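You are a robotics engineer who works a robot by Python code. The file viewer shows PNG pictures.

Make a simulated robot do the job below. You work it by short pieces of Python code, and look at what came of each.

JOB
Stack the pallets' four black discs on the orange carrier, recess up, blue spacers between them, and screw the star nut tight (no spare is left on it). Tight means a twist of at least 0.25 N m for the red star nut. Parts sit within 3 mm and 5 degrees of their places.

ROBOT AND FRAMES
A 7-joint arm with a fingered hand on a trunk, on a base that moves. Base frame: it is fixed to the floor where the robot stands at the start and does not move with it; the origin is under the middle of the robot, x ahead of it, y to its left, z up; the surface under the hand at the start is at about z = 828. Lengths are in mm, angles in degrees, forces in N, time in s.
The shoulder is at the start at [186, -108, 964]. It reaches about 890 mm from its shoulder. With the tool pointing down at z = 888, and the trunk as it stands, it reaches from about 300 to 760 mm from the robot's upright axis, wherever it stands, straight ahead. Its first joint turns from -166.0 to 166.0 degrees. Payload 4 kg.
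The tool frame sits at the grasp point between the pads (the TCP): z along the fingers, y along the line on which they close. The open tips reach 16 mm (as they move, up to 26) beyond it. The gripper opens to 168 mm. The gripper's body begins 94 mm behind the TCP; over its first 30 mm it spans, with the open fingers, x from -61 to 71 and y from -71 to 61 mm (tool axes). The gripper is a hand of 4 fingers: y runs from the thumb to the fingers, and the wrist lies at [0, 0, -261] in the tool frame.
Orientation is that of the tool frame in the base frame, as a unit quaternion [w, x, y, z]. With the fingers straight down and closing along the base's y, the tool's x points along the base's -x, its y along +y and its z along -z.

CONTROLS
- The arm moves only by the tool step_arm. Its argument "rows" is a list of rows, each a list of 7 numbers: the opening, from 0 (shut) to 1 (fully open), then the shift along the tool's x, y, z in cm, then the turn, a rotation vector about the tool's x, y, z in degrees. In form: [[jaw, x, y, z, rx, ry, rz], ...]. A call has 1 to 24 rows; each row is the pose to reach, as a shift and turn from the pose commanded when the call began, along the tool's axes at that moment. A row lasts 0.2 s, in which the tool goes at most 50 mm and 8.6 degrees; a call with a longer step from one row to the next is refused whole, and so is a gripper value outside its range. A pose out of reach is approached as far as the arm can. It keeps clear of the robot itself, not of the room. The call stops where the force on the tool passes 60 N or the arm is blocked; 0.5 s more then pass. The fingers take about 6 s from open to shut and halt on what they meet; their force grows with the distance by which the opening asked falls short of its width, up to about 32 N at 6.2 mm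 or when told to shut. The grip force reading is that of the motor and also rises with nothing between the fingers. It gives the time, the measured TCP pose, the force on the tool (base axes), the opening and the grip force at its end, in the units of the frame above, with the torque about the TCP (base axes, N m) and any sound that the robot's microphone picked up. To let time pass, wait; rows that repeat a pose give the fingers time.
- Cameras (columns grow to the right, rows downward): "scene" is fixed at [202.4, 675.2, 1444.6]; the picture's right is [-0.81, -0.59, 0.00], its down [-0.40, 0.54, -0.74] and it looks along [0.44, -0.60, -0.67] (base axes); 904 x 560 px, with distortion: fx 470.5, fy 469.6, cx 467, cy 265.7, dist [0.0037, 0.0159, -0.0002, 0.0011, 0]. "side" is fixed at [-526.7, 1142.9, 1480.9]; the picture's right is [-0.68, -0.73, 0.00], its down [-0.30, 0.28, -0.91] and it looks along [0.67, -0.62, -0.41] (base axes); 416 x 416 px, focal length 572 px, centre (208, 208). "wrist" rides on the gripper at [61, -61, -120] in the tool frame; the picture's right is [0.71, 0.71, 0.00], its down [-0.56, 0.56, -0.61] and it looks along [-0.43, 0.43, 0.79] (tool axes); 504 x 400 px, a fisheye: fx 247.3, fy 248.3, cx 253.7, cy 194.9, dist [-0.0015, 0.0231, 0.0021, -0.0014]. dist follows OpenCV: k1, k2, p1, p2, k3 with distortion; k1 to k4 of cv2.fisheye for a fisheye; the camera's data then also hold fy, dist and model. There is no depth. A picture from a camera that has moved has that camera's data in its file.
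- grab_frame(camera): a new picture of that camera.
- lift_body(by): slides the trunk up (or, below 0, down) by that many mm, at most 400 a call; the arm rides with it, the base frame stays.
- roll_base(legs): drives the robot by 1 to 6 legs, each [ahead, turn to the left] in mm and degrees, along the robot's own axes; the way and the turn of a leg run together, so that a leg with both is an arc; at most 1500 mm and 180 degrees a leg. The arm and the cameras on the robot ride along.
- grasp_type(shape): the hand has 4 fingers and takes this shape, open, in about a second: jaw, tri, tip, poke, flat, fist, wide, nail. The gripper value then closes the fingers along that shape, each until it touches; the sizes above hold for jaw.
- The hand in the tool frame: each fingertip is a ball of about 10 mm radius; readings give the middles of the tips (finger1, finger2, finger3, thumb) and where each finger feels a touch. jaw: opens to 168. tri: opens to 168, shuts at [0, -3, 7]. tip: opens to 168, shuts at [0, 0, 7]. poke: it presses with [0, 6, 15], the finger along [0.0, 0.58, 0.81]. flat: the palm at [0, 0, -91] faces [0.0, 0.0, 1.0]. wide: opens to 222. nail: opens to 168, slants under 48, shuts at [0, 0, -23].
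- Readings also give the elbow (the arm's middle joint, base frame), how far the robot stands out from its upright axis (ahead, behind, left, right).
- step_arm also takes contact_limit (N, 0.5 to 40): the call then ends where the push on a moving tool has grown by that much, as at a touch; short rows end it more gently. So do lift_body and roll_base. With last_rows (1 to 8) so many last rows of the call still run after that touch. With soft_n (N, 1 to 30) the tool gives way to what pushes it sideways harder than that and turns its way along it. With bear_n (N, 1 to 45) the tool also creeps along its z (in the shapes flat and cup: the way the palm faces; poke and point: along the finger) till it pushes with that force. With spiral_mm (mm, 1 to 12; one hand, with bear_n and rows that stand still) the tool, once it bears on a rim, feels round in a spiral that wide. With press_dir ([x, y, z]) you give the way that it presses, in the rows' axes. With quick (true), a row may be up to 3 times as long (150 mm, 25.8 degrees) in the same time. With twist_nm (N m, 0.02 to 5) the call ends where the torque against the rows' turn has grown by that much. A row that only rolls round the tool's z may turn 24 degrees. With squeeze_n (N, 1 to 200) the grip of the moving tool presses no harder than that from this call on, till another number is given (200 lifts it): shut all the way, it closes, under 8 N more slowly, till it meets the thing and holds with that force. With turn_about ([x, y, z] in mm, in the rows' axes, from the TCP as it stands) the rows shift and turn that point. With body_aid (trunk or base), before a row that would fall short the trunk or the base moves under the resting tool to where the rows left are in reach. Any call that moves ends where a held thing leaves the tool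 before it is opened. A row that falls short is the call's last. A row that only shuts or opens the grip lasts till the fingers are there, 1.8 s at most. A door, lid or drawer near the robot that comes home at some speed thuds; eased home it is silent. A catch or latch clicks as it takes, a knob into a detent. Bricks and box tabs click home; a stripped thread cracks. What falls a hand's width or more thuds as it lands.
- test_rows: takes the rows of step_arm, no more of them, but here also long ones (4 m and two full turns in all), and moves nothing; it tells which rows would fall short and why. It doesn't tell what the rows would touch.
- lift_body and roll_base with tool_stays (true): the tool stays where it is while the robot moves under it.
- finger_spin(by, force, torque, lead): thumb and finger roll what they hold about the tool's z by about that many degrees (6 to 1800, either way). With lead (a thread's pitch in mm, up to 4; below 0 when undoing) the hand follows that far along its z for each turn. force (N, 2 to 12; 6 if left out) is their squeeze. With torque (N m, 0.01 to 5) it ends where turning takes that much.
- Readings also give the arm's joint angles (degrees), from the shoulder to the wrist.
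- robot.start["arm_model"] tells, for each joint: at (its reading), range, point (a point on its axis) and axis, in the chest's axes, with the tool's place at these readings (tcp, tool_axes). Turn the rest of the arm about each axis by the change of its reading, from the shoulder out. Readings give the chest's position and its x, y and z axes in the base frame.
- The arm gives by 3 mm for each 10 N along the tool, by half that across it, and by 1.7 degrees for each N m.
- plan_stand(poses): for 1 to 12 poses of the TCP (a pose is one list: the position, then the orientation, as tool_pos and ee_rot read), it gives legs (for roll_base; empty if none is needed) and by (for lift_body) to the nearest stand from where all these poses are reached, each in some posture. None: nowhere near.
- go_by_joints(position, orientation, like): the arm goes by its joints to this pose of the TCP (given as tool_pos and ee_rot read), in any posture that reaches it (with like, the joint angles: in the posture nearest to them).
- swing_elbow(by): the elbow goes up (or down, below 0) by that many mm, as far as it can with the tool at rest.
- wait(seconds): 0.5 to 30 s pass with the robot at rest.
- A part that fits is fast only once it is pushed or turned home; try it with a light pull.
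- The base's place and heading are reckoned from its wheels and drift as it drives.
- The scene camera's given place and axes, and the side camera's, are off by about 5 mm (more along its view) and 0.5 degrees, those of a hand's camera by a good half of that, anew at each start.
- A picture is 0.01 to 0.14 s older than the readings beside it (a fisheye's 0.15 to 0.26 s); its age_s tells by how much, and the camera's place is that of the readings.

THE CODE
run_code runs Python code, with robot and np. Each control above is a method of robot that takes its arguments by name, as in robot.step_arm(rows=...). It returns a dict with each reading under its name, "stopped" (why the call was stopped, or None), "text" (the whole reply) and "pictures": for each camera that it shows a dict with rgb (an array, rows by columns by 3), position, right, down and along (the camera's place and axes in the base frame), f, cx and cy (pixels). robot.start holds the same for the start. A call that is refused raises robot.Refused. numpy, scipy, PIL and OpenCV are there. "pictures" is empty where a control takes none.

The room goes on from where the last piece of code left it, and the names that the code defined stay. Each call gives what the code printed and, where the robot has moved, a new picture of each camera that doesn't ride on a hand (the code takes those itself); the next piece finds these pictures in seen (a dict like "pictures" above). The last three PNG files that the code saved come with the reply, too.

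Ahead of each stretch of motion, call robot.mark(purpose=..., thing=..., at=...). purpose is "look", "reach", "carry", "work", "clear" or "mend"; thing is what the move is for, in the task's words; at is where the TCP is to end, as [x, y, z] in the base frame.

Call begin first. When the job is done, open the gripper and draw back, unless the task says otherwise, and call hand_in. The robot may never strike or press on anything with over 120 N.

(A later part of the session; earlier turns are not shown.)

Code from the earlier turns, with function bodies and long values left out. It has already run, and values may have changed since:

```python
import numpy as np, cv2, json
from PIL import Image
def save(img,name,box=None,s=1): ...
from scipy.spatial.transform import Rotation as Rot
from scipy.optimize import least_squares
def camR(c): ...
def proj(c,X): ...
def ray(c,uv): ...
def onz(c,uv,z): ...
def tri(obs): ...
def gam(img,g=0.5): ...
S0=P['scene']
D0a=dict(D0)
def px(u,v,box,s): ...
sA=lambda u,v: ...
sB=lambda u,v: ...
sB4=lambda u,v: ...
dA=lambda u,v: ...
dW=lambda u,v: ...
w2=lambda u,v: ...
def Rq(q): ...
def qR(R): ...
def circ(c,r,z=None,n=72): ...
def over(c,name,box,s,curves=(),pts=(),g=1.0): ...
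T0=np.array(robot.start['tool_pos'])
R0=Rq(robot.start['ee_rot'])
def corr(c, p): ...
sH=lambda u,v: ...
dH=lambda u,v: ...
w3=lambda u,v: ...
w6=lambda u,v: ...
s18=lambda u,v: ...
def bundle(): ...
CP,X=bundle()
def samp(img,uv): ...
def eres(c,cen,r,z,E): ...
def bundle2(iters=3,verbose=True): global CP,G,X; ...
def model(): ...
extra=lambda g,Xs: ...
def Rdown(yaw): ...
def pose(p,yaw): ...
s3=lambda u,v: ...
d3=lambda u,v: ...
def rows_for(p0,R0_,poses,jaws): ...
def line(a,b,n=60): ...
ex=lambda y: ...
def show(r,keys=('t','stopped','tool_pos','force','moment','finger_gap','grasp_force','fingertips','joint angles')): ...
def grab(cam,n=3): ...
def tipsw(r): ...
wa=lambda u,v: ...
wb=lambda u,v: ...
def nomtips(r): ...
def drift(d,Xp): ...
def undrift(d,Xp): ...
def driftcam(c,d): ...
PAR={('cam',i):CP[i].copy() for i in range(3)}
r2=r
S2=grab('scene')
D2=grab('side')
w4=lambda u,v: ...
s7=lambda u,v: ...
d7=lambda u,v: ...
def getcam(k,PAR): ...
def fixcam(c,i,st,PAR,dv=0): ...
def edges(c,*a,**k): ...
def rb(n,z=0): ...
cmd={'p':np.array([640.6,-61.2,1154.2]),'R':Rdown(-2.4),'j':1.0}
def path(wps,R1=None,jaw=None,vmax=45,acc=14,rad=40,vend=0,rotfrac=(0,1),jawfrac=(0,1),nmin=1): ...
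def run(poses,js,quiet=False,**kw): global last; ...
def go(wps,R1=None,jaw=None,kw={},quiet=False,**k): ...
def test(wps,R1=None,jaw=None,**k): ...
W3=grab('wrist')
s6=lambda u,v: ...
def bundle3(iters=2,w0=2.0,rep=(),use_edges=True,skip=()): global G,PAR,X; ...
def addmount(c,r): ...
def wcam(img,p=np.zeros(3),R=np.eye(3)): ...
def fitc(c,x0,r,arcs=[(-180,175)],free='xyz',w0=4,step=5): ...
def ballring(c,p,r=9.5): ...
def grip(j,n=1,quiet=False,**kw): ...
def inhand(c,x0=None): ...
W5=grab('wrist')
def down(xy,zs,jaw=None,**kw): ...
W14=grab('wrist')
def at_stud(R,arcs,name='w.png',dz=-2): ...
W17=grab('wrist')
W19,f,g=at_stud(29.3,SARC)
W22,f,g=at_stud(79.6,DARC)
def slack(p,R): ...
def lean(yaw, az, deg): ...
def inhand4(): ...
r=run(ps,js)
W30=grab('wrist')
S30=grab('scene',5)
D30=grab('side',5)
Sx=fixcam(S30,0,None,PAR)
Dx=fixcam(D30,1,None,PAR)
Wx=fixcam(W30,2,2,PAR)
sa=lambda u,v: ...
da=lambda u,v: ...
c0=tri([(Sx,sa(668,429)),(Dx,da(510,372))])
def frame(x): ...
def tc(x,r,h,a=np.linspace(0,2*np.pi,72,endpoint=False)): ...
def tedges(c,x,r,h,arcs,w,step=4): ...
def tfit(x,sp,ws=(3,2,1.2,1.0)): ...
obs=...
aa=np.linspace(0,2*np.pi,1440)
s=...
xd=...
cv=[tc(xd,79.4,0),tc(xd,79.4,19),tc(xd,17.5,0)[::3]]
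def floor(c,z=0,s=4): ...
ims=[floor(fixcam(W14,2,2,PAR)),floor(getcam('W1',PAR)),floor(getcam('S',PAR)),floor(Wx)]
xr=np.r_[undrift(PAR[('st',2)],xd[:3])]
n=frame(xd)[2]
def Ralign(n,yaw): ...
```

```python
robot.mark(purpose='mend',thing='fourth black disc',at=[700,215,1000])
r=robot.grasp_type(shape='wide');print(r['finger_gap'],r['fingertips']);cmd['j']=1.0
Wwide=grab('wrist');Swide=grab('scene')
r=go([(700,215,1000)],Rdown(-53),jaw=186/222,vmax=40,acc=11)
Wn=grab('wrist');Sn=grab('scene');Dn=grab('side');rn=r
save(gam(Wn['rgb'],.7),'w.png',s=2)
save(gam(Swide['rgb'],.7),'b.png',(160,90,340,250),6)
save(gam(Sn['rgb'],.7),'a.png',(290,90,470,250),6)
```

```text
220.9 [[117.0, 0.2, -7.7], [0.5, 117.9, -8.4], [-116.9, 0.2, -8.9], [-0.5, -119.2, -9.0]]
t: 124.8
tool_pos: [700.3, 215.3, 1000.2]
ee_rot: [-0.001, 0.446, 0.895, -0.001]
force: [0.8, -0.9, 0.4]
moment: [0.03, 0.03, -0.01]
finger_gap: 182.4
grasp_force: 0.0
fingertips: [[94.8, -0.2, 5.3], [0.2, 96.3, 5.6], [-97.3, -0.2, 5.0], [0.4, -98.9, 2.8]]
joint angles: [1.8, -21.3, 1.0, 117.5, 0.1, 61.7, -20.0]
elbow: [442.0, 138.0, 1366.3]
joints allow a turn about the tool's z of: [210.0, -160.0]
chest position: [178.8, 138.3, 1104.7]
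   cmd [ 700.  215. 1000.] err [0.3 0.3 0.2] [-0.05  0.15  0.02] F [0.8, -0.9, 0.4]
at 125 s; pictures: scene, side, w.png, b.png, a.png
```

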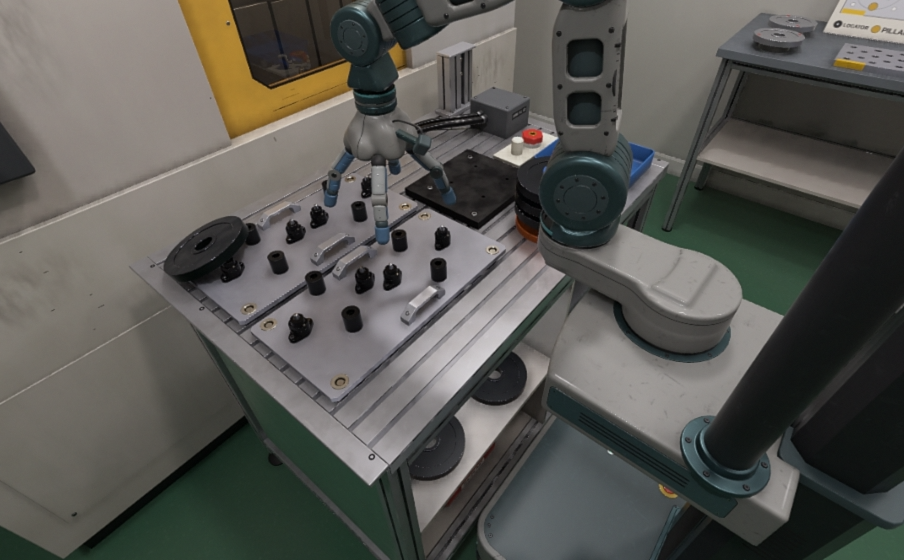

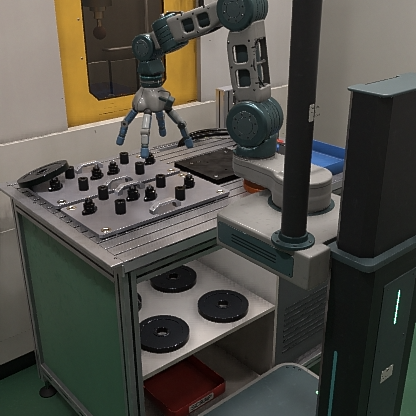

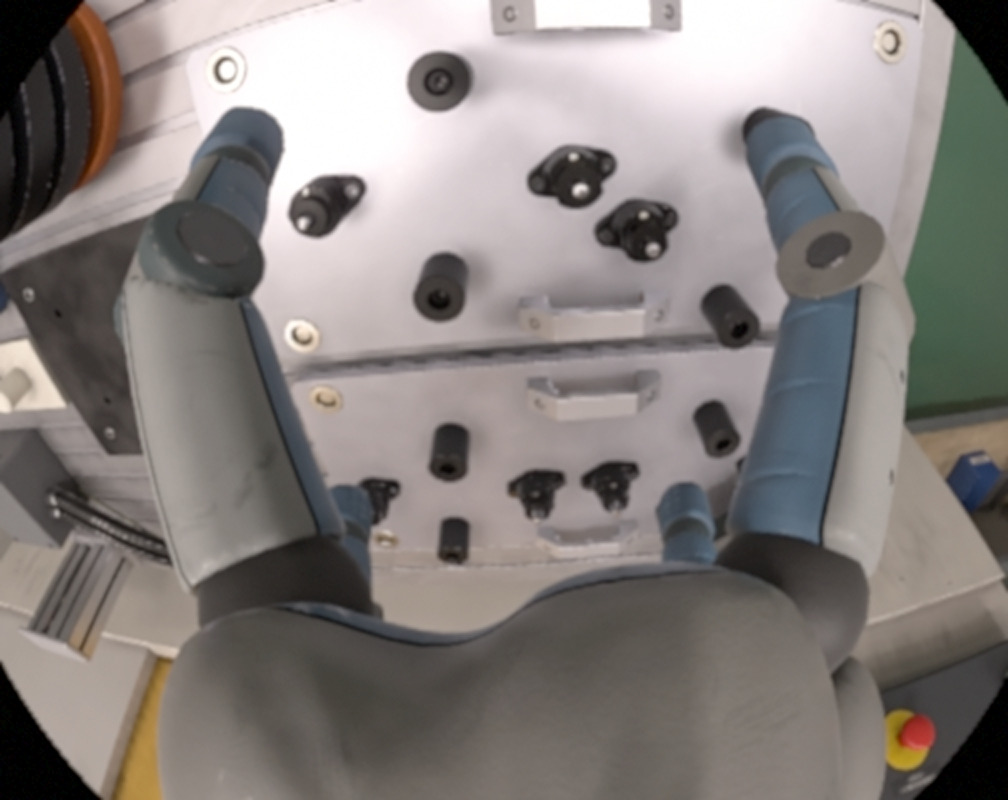

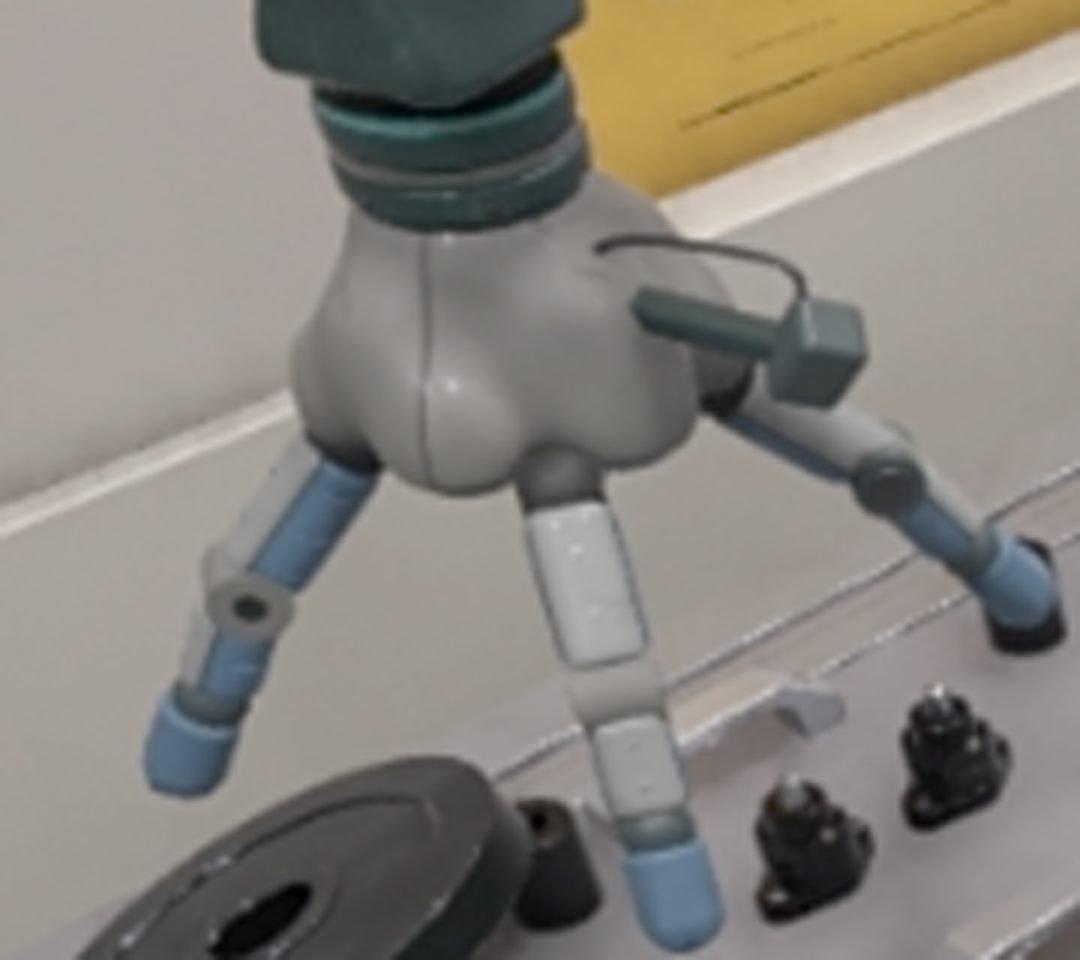

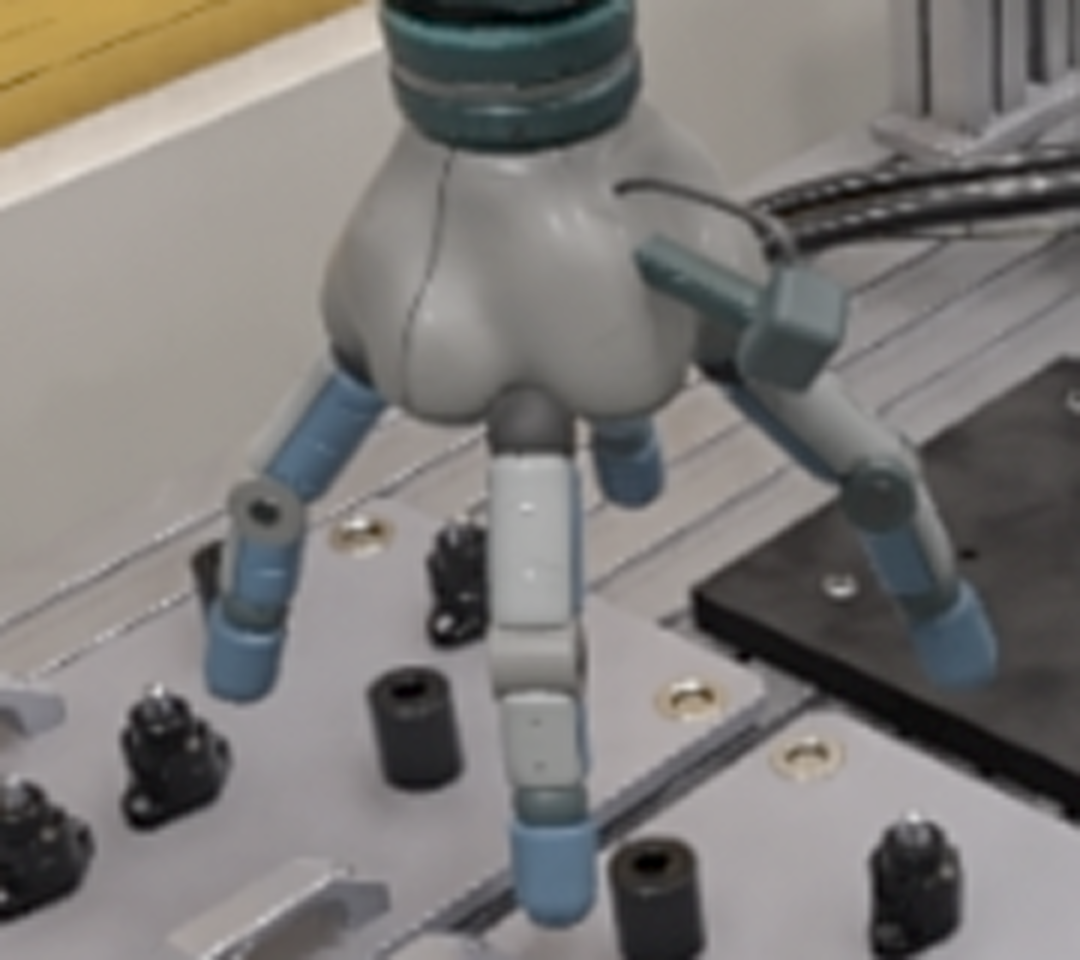

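```python
ct=wcam(Wn)
def onplane(c,uv,k,v):
    d=ray(c,uv);return c['position']+d*(v-c['position'][k])/d[k]
ims=[('open',W3),('d1',W5),('d3',W22),('w182',Wn),('w222',Wwide),('j78',W17),('sp',W19),('shut',W30)]
tiles=[]
for nme,w in ims:
    im=cv2.resize(gam(w['rgb'],.7)[0:300,250:504],None,fx=2,fy=2,interpolation=cv2.INTER_CUBIC);im=np.ascontiguousarray(im);cv2.putText(im,nme,(5,20),0,.7,(255,255,0),2);tiles.append(im)
Image.fromarray(np.vstack([np.hstack(tiles[:4]),np.hstack(tiles[4:])])).save('a.png')
```

```text
at 125 s; pictures: none, as the robot has not moved
```

```python
tiles=[]
for nme,w in ims:
    # rectify onto the finger's side plane y=-10.5 : r 0..140, z -110..25
    rr,zz=np.meshgrid(np.arange(20,140,.3),np.arange(-110,25,.3))
    uv=proj(ct,np.stack([rr.ravel(),np.full(rr.size,-10.5),zz.ravel()],1))
    im=cv2.remap(gam(w['rgb'],.7),uv[:,0].reshape(rr.shape).astype(np.float32),uv[:,1].reshape(rr.shape).astype(np.float32),cv2.INTER_CUBIC)
    for x in range(20,140,20): cv2.line(im,(int((x-20)/.3),0),(int((x-20)/.3),449),(255,255,0),1);cv2.putText(im,str(x),(int((x-20)/.3)+2,12),0,.4,(255,0,0))
    for z in range(-100,25,20): cv2.line(im,(0,int((z+110)/.3)),(399,int((z+110)/.3)),(255,255,0),1);cv2.putText(im,str(z),(2,int((z+110)/.3)-2),0,.4,(255,0,0))
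    cv2.putText(im,nme,(320,440),0,.7,(255,0,0),2);tiles.append(im)
Image.fromarray(np.vstack([np.hstack(tiles[:4]),np.hstack(tiles[4:])])).save('f.png')
for nme,uv in [('open',w3(1211,382)),('d1',w3(1224,379)),('w182',w2(828,250)),('sp',w3(1123,413)),('shut',w3(1006,480))]: print(nme,onplane(ct,uv,1,-10.5).round(1),onplane(ct,uv,1,-12).round(1))
Sx0=getcam('S',PAR);Dx0=getcam('D',PAR)
print('knuckle open',R0.T@(tri([(Sx0,sH(904,635)),(Dx0,dH(617,733)),(getcam('W0',PAR),w3(1211,382))])[0]-T0+[0,0,1]))
```

```text
open [ 74.6 -10.5 -49.4] [ 74.1 -12.  -51.3]
d1 [ 75.9 -10.5 -50.4] [ 75.4 -12.  -52.3]
w182 [ 77.7 -10.5 -51.9] [ 77.1 -12.  -53.8]
sp [ 64.4 -10.5 -43.8] [ 64.2 -12.  -45.9]
shut [ 47.6 -10.5 -40. ] [ 47.8 -12.  -42.2]
knuckle open [ 72.80430409  -3.16867789 -44.14020056]
at 125 s; pictures: f.png
```

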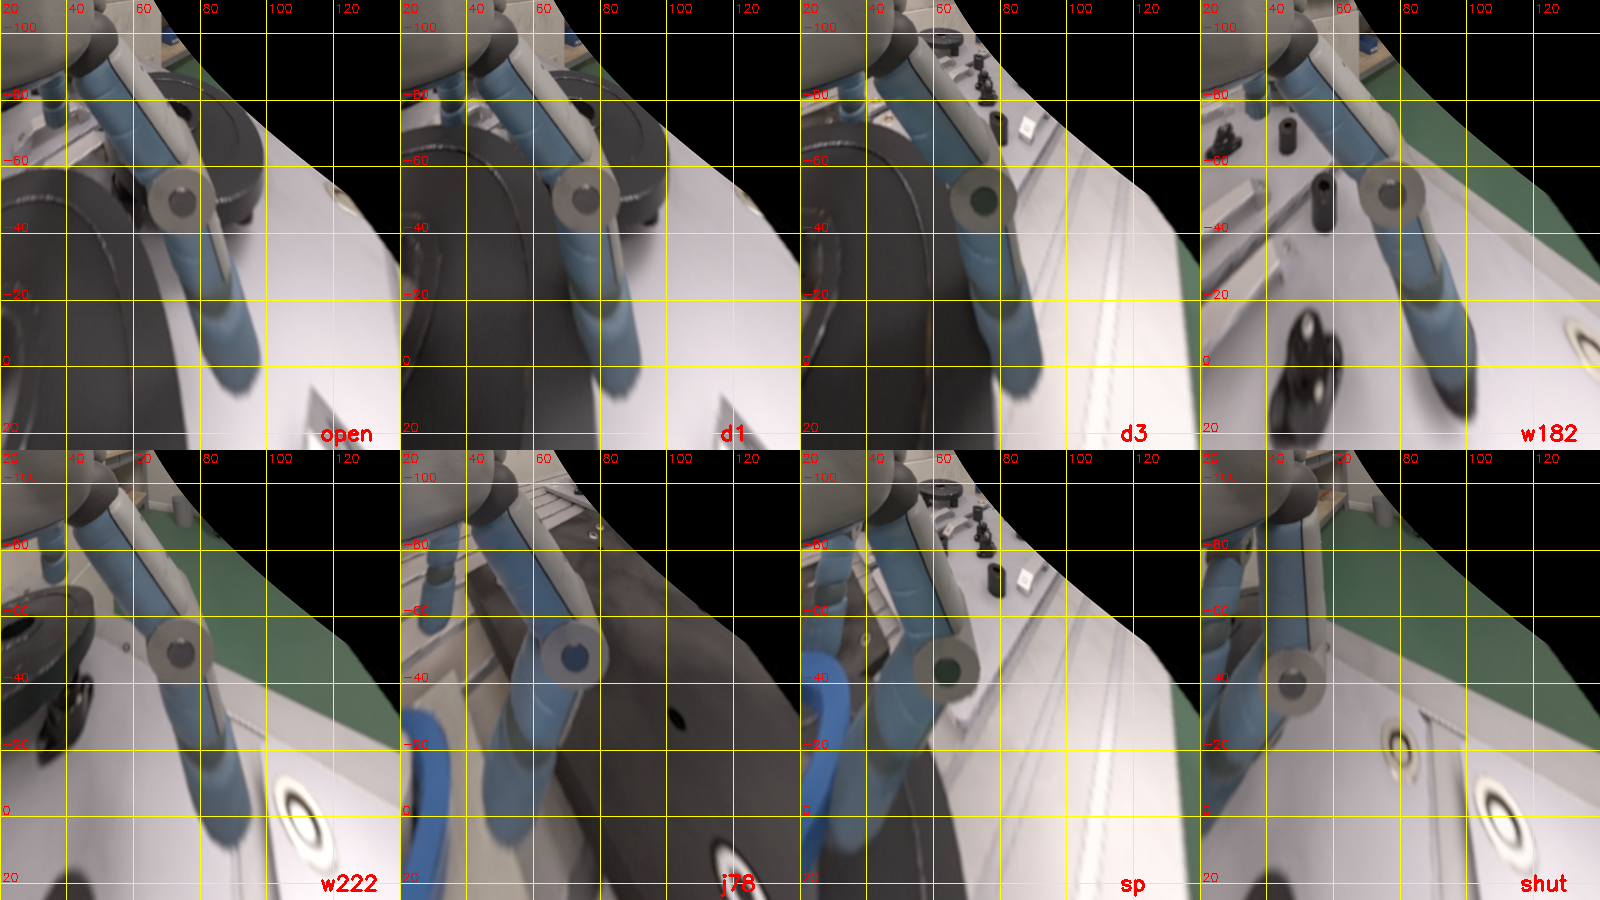

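```python
robot.mark(purpose='mend',thing='fourth black disc',at=[1002,411,883])
r=robot.lift_body(by=-35)
r=robot.roll_base(legs=[[-92,0],[0,85],[425,0]]);show(r)
rA=r;WA=grab('wrist');SA=grab('scene');DA=grab('side')
save(gam(WA['rgb'],.7),'w.png',s=2)
```

```text
t: 132.9
tool_pos: [200.7, 1079.0, 966.1]
ee_rot: [-0.001, -0.23, 0.973, -0.002]
force: [0.1, 0.1, -0.4]
moment: [-0.01, 0.0, -0.01]
finger_gap: 185.1
grasp_force: 0.1
shape: wide
fingertips: [[101.4, 0.1, 0.1], [0.4, 102.0, 2.6], [-101.7, 0.1, 1.8], [-0.5, -103.3, 1.1]]
joint angles: [2.4, -22.1, 1.3, 117.1, 0.0, 61.8, -19.8]
elbow: [233.0, 811.3, 1330.8]
trunk travel left (down, up): [-554.0, 36.0]
robot x, y, heading: [182.5, 553.0, 77.1]
stands out: [613.0, 255.0, 267.0, 267.0]
chest position: [181.2, 551.8, 1069.7]
chest axes: [[0.222, 0.9751, -0.0003], [-0.9751, 0.222, -0.0001], [0.0, 0.0003, 1.0]]
at 133 s; pictures: scene, side, w.png
```

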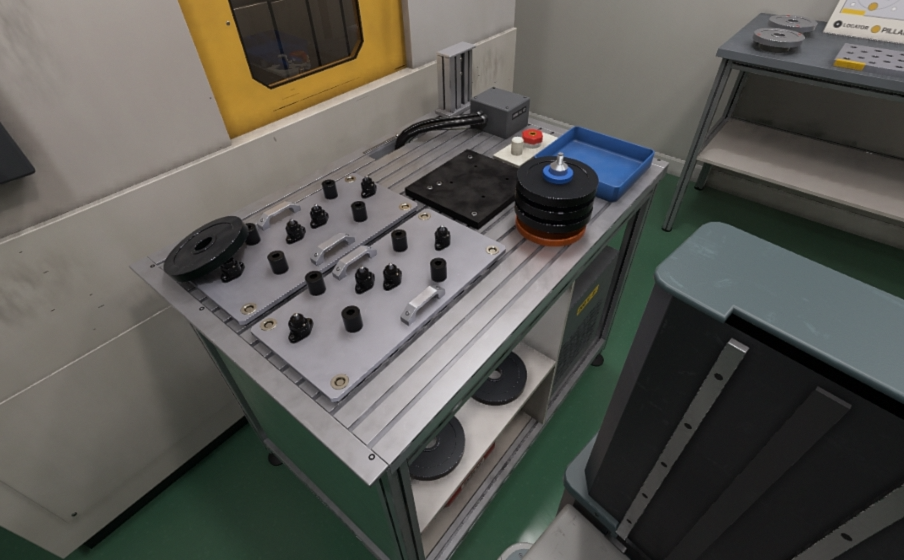

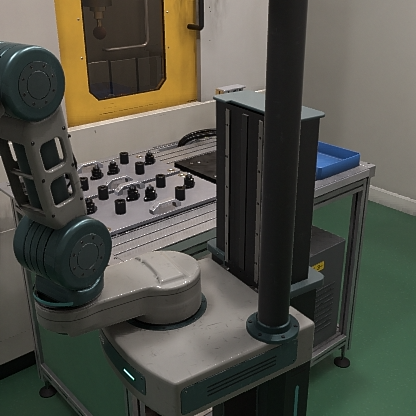

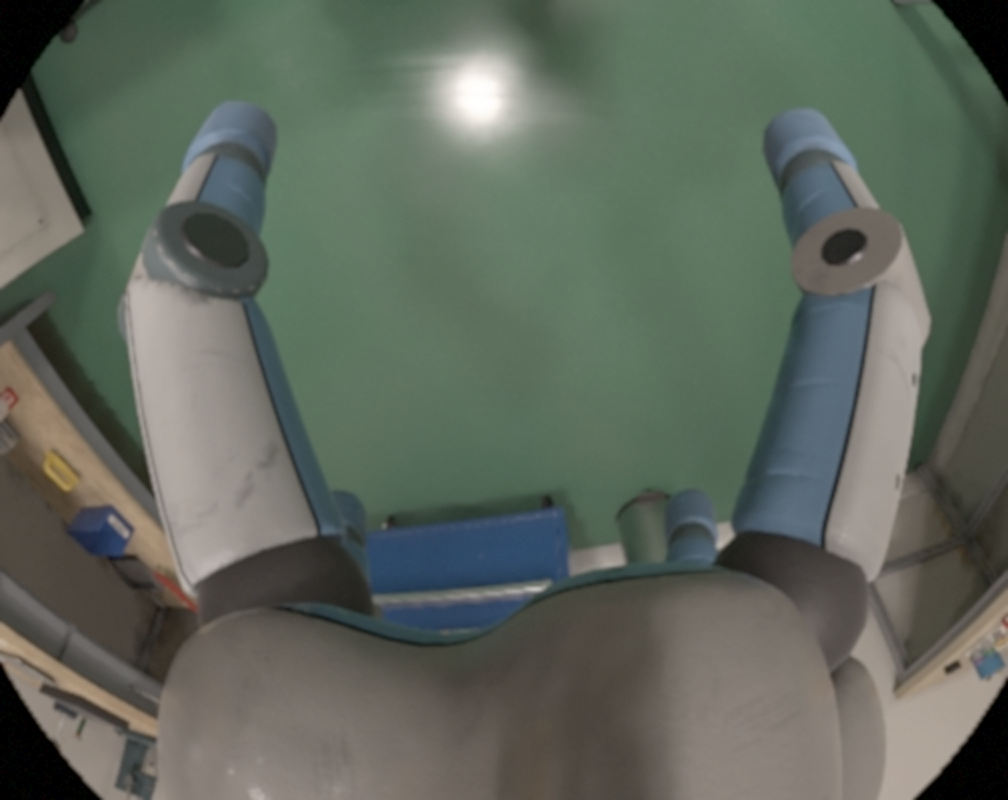

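```python
def robot_curves(r,d):
    ch=np.array(r['chest position']);A=np.array(r['chest axes']);T=lambda q:drift(d,ch*[1,1,0]+np.array(q)@A)
    cv=[T(circ((60,0),88,ch[2]-160)),T([[145,189,ch[2]-166]])]
    rect=np.vstack([line((255,-216,264),(255,216,264),20),line((255,216,264),(-255,216,264),20),line((-255,216,264),(-255,-216,264),20),line((-255,-216,264),(255,-216,264),40)])
    return cv+[T(rect)]
over(fixcam(DA,1,None,PAR),'a.png',(60,200,360,416),4,robot_curves(rA,PAR[('st',2)]),g=.7)
over(fixcam(D2,1,None,PAR),'b.png',(160,150,416,416),4,robot_curves(r2,PAR[('st',2)]),g=.7)
over(fixcam(SA,0,None,PAR),'w.png',(340,360,680,560),4,robot_curves(rA,PAR[('st',2)]),g=.7)
```

```text
at 133 s; pictures: a.png, b.png, w.png
```

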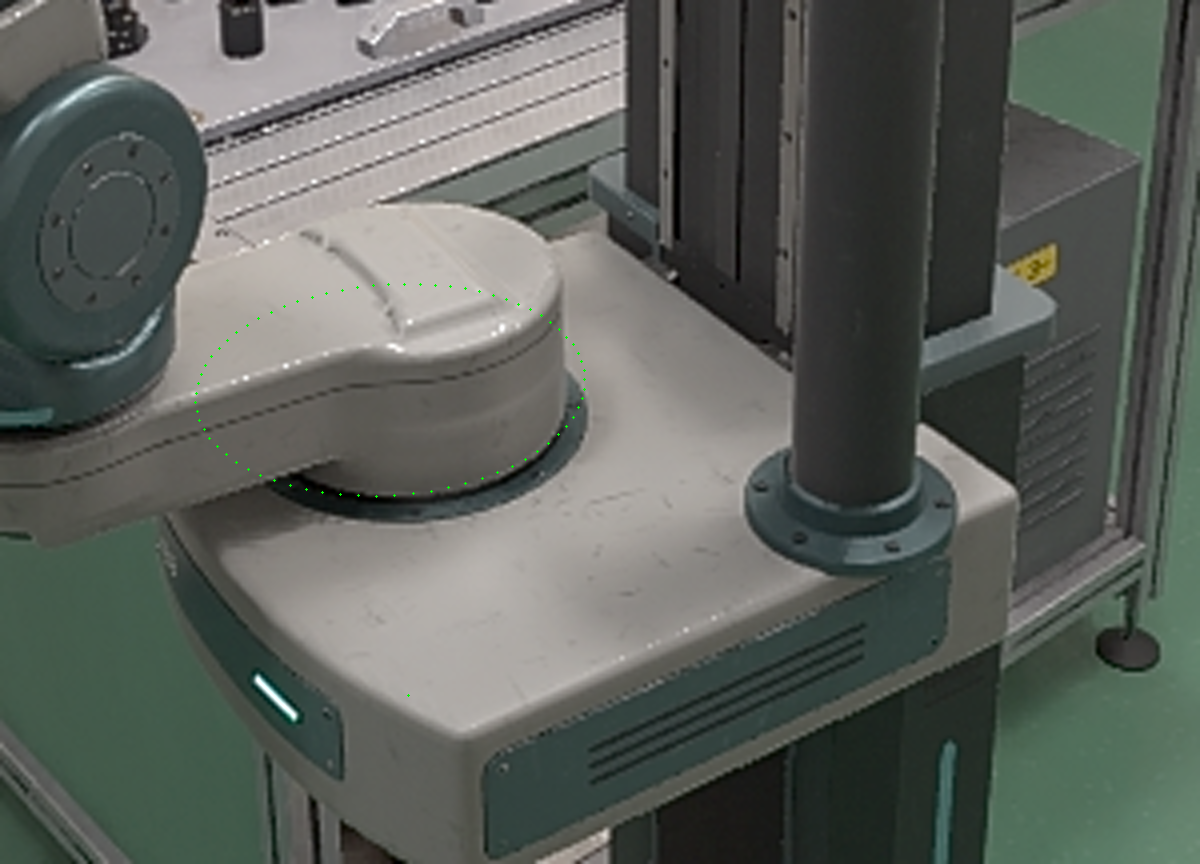

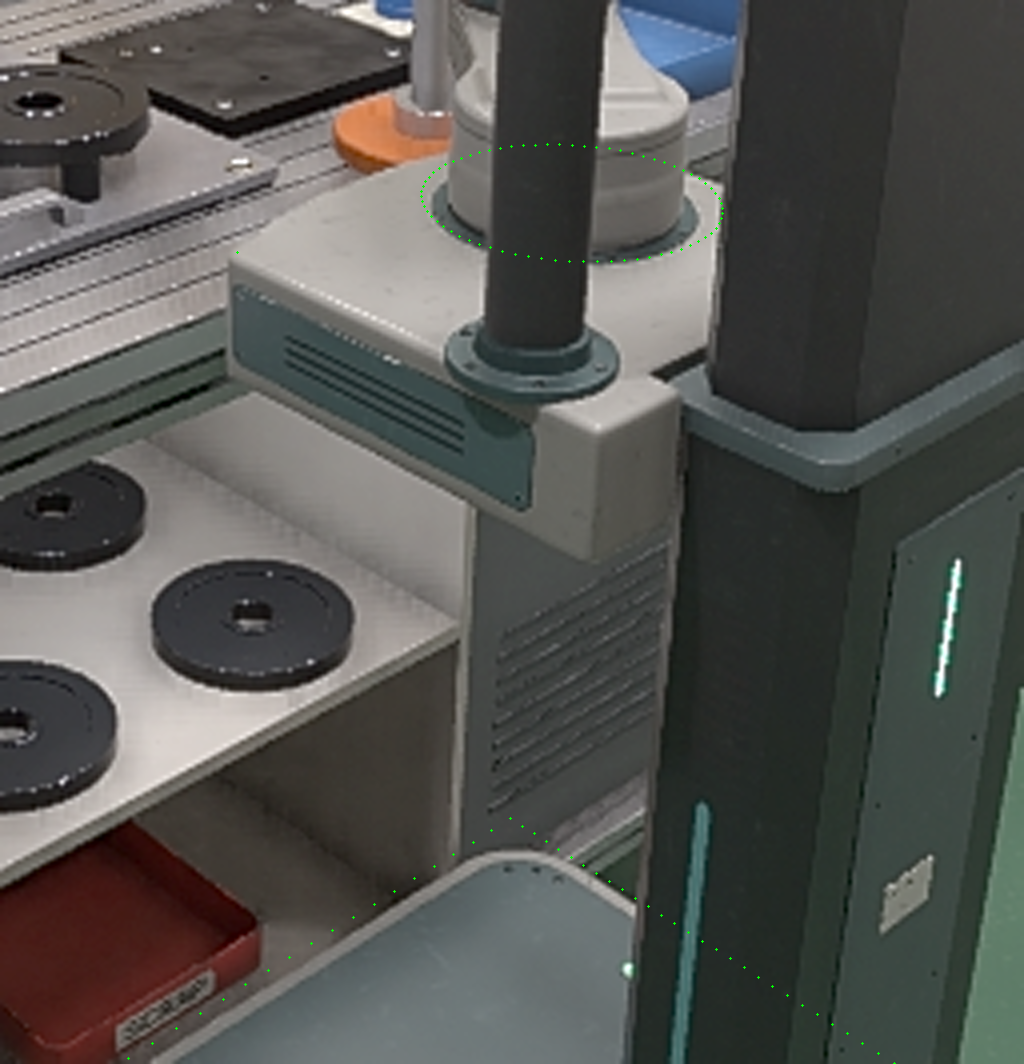

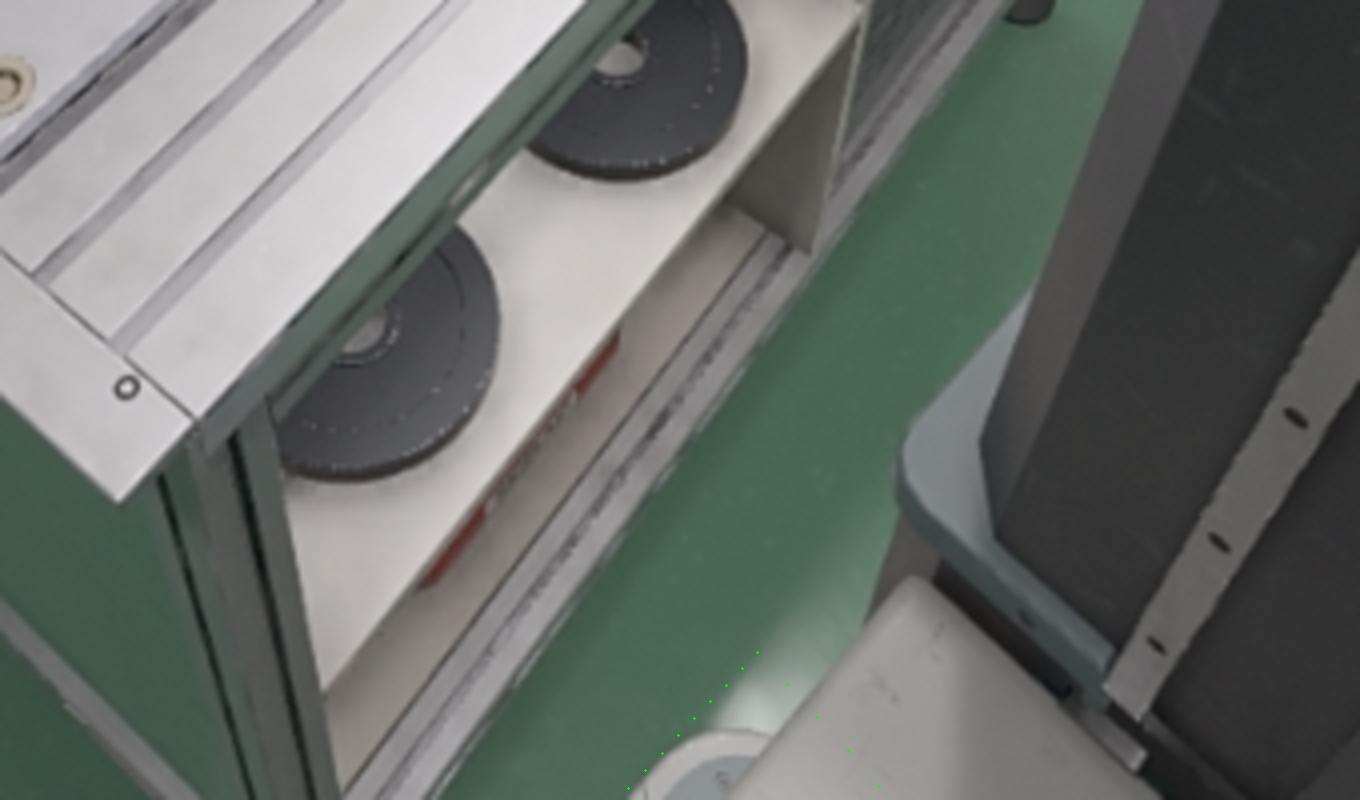

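```python
save(gam(S2['rgb'],.7),'a.png',(530,360,810,560),5)
b4=lambda u,v:px(u,v,(160,150),4);a4=lambda u,v:px(u,v,(60,200),4)
D2x=fixcam(D2,1,None,PAR);DAx=fixcam(DA,1,None,PAR);S2x=fixcam(S2,0,None,PAR)
# mast flange and first-joint ring as circles
for nm,c,x0,rr,arcs in [('mast2',D2x,onz(D2x,b4(533,356),940),50,[(-100,100)]),('mastA',DAx,onz(DAx,a4(851,508),905),50,[(-100,100)])]:
    print(nm,np.round(x0))
print('mast S2',np.round(onz(S2x,(724,457),940)))
```

```text
mast2 [123. 304. 940.]
mastA [-18. 526. 905.]
mast S2 [121. 309. 940.]
at 133 s; pictures: a.png
```

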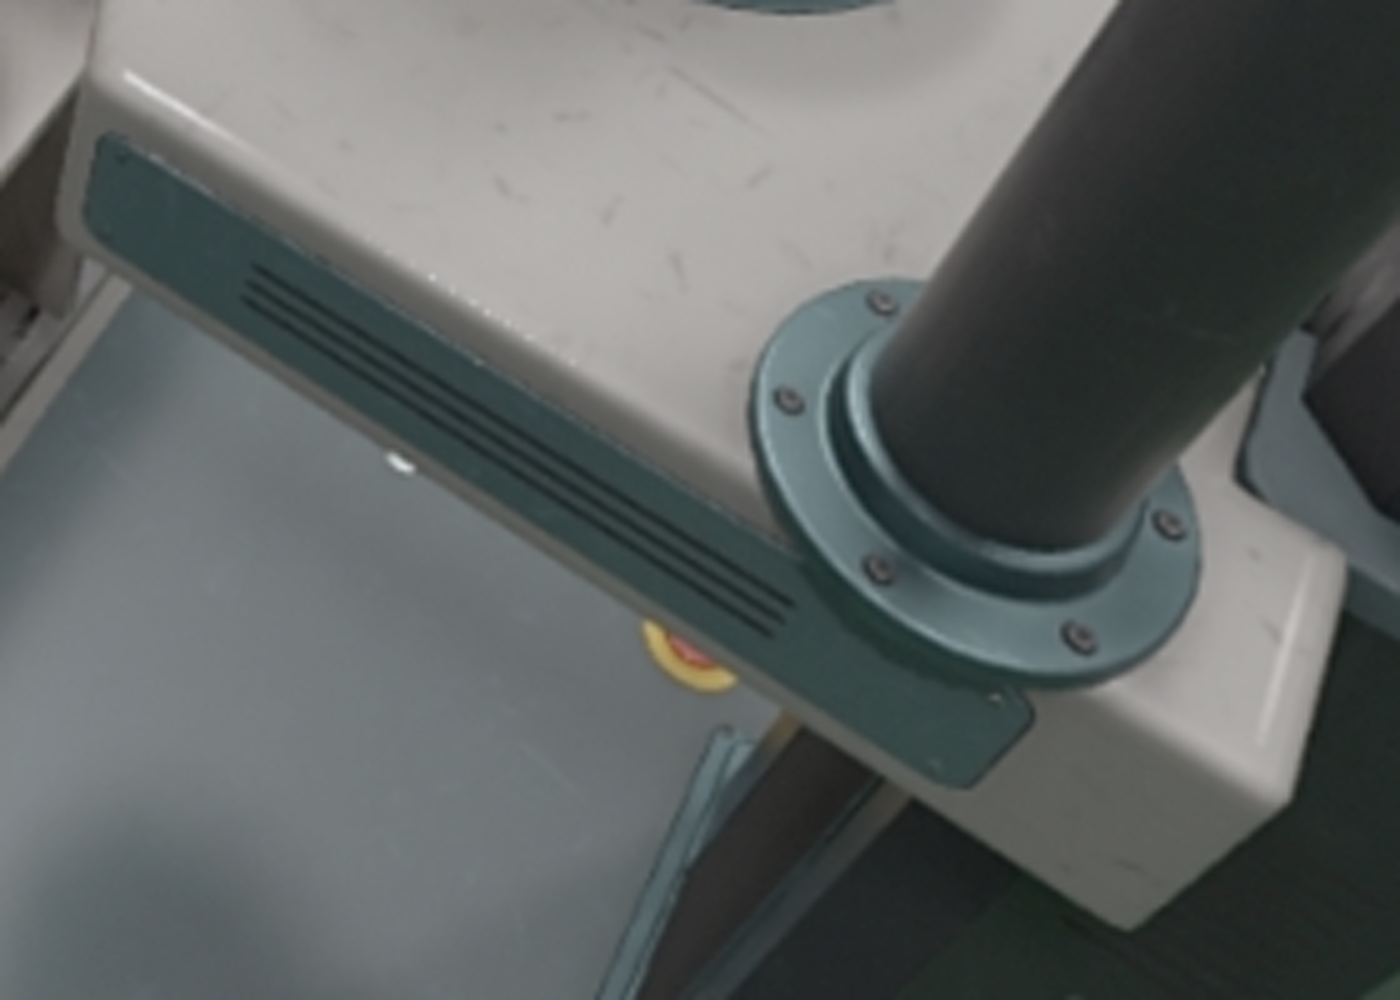

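```python
s5=lambda u,v:px(u,v,(530,360),5)
Q=[tri([(S2x,s5(122,157)),(D2x,b4(242,297))]),tri([(S2x,s5(936,764)),(D2x,b4(517,497))]),tri([(S2x,s5(975,470)),(D2x,b4(533,356))])];print(Q)
def torobot(Xw,r,d): return (undrift(d,Xw)-np.array(r['chest position']))@np.array(r['chest axes']).T
def fromrobot(q,r,d): return drift(d,np.array(r['chest position'])+np.array(q)@np.array(r['chest axes']))
QR=np.array([torobot(q[0],r2,PAR[('st',2)]) for q in Q]);print(QR.round(1))
uvA=np.array([a4(502,767),a4(935,640),a4(851,508)])
s=least_squares(lambda d:(proj(DAx,fromrobot(QR,rA,d))-uvA).ravel(),[0,0,0]);print(s.x,s.fun.round(1))
print('true base',fromrobot([0,0,0],rA,s.x).round(0),'heading',77.17+s.x[2],'corner in robot frame',torobot([458,535,1069],rA,s.x).round(0))
```

```text
[(array([314.41113957, 327.9745518 , 915.24038856]), [array([ 0.4, -0.3]), array([-0.3,  0.1])]), (array([101.01276225, 338.03740023, 880.10234363]), [array([-0.3,  0.2]), array([ 0.2, -0.1])]), (array([121.51557954, 305.88335366, 941.59980054]), [array([-0.1,  0.1]), array([ 0.1, -0. ])])]
[[ 134.5  194.8 -189.2]
 [ -79.1  197.5 -224.3]
 [ -57.5  166.  -162.8]]
[ 7.11784983 28.15642206  3.43810665] [-0.5  0.7 -0.1  0.4  0.7 -1.5]
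true base [ 156.  554. 1070.] heading 80.6081066546715 corner in robot frame [  31. -301.   -1.]
at 133 s; pictures: none, as the robot has not moved
```

```python
def sync(r):
    cmd['p']=np.array(r['tool_pos'],float);cmd['R']=Rq(r['ee_rot'])
sync(rA);dA_=s.x.copy()
A=np.array(rA['chest axes']);ch=np.array(rA['chest position'])
tgt=ch+np.array([430,-270,0])@A;tgt[2]=985
mid=ch+np.array([530,-100,0])@A;mid[2]=978
r=go([mid,tgt],Rdown(77.17-133),jaw=200/222,rad=150,vmax=40,acc=12,quiet=True)
r=robot.roll_base(legs=[[112,0],[365,-85],[170,0]]);show(r)
rB=r;WB=grab('wrist');SB=grab('scene');DB=grab('side');sync(r)
save(gam(WB['rgb'],.7),'w.png',s=3)
```

```text
cmd [539.9 911.2 985. ] err [ 0.4 -3.2  0.6] [-0.    0.   -0.22] F [-0.1, -1.0, 0.7]
t: 142.2
tool_pos: [1059.0, 543.5, 985.5]
ee_rot: [0.001, 0.931, 0.364, 0.0]
force: [0.2, 0.5, 0.4]
moment: [-0.01, 0.01, 0.02]
finger_gap: 201.7
grasp_force: 0.1
shape: wide
fingertips: [[109.4, 0.1, -4.3], [0.2, 108.6, -2.1], [-108.8, 0.9, -3.7], [0.4, -109.0, -3.7]]
joint angles: [32.4, 6.2, -4.3, 119.0, 0.1, 65.3, 4.4]
elbow: [858.4, 733.8, 1333.8]
trunk travel left (down, up): [-554.0, 36.0]
robot x, y, heading: [654.2, 848.0, -4.0]
stands out: [523.0, 255.0, 267.0, 366.0]
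chest position: [652.9, 845.3, 1069.8]
chest axes: [[0.9973, -0.0731, -0.0001], [0.0731, 0.9973, 0.0001], [0.0001, -0.0001, 1.0]]
cut short: leg 2
at 142 s; pictures: scene, side, w.png
```

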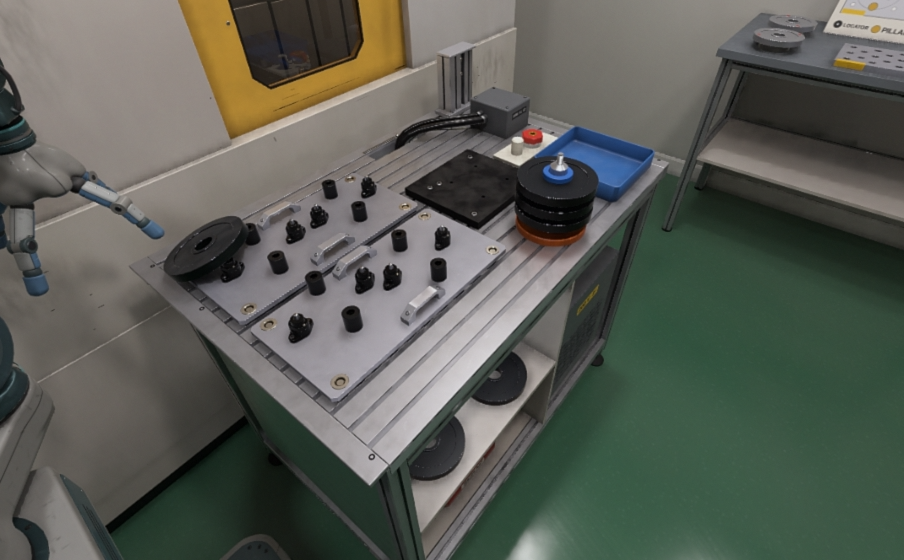

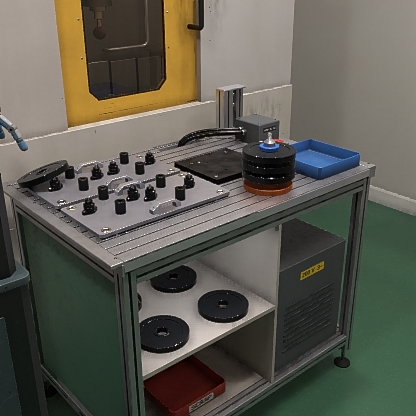

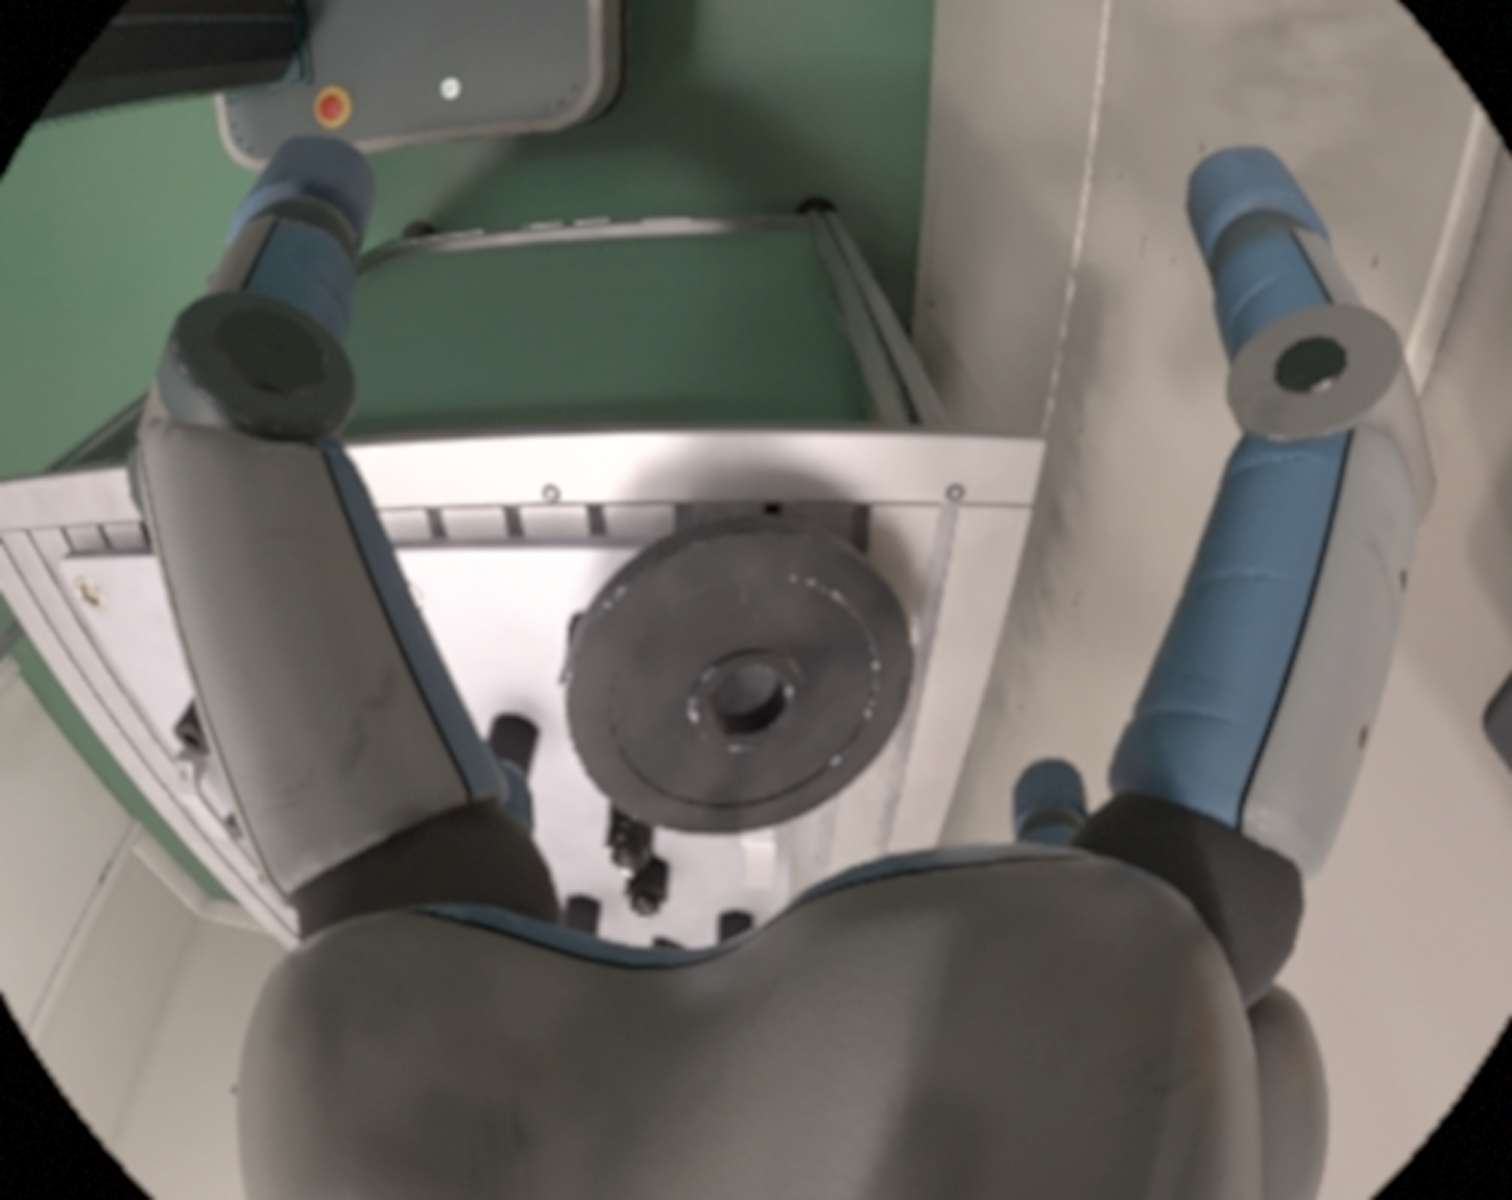

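```python
Pw=np.array([onz(Sx,sa(72,608),829),onz(Sx,sa(260,607),829),onz(Sx,sa(654,948),829),xd[:3],X['b3']])
uv=np.array([w3(1045,438),w3(955,492),w3(550,493),w3(743,697),w3(90,594)])
cB=wcam(WB,cmd['p'],cmd['R'])
s=least_squares(lambda d:(proj(driftcam(cB,d),Pw)-uv).ravel(),[0,0,0]);print(s.x,s.fun.round(1));dB=s.x.copy()
print('true base',fromrobot([0,0,0],rB,dB).round(0),'heading',-4.19+dB[2])
Rz=lambda a:Rot.from_euler('z',a,degrees=True).as_matrix()
nB=Rz(-dB[2])@frame(xd)[2];xB=np.r_[undrift(dB,xd[:3]),nB[:2]/nB[2]];print(xB)
xB2=tfit(xB,[(cB,79.6,0,[(40,320)])])
print('panel',tri([(Sx,(35,172)),(driftcam(cB,dB),w3(1484,720))]))
# obstacles (true frame)
print('locator',tri([(Sx,sa(1378,250)),(Dx,da(1157,300))]),'pallet corner',onz(getcam('S',PAR),sB4(35,520),845.7),onz(getcam('S',PAR),sB4(283,733),845.7))
over(cB,'w.png',(160,140,340,310),7,[tc(xB,79.6,0),tc(xB,17.9,0)[::3]],g=.7)
```

```text
[-43.12372297  18.67928646  -0.06787629] [-1.8 -0.   0.  -0.3 -0.5 -0.5  2.4  1.2 -0.8 -0.2]
true base [ 611.  864. 1070.] heading -4.257876292579023
[1044.40812136  392.42957945  882.60518299    0.27582253    0.20944927]
[1043.3  391.1  881.7] normal [0.262 0.204 0.943] tilt 19.4 az 37.8 63 0.1
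panel (array([1199.79821093,  531.88522297, 1022.74008145]), [array([-0.2, -0.3]), array([-0.5, -0.4])])
locator (array([914.40572786, 274.18704803, 890.8984737 ]), [array([-0.,  0.]), array([0., 0.])]) pallet corner [1020.38180106  463.90480266  845.7       ] [813.00991263 474.46993255 845.7       ]
at 142 s; pictures: w.png
```

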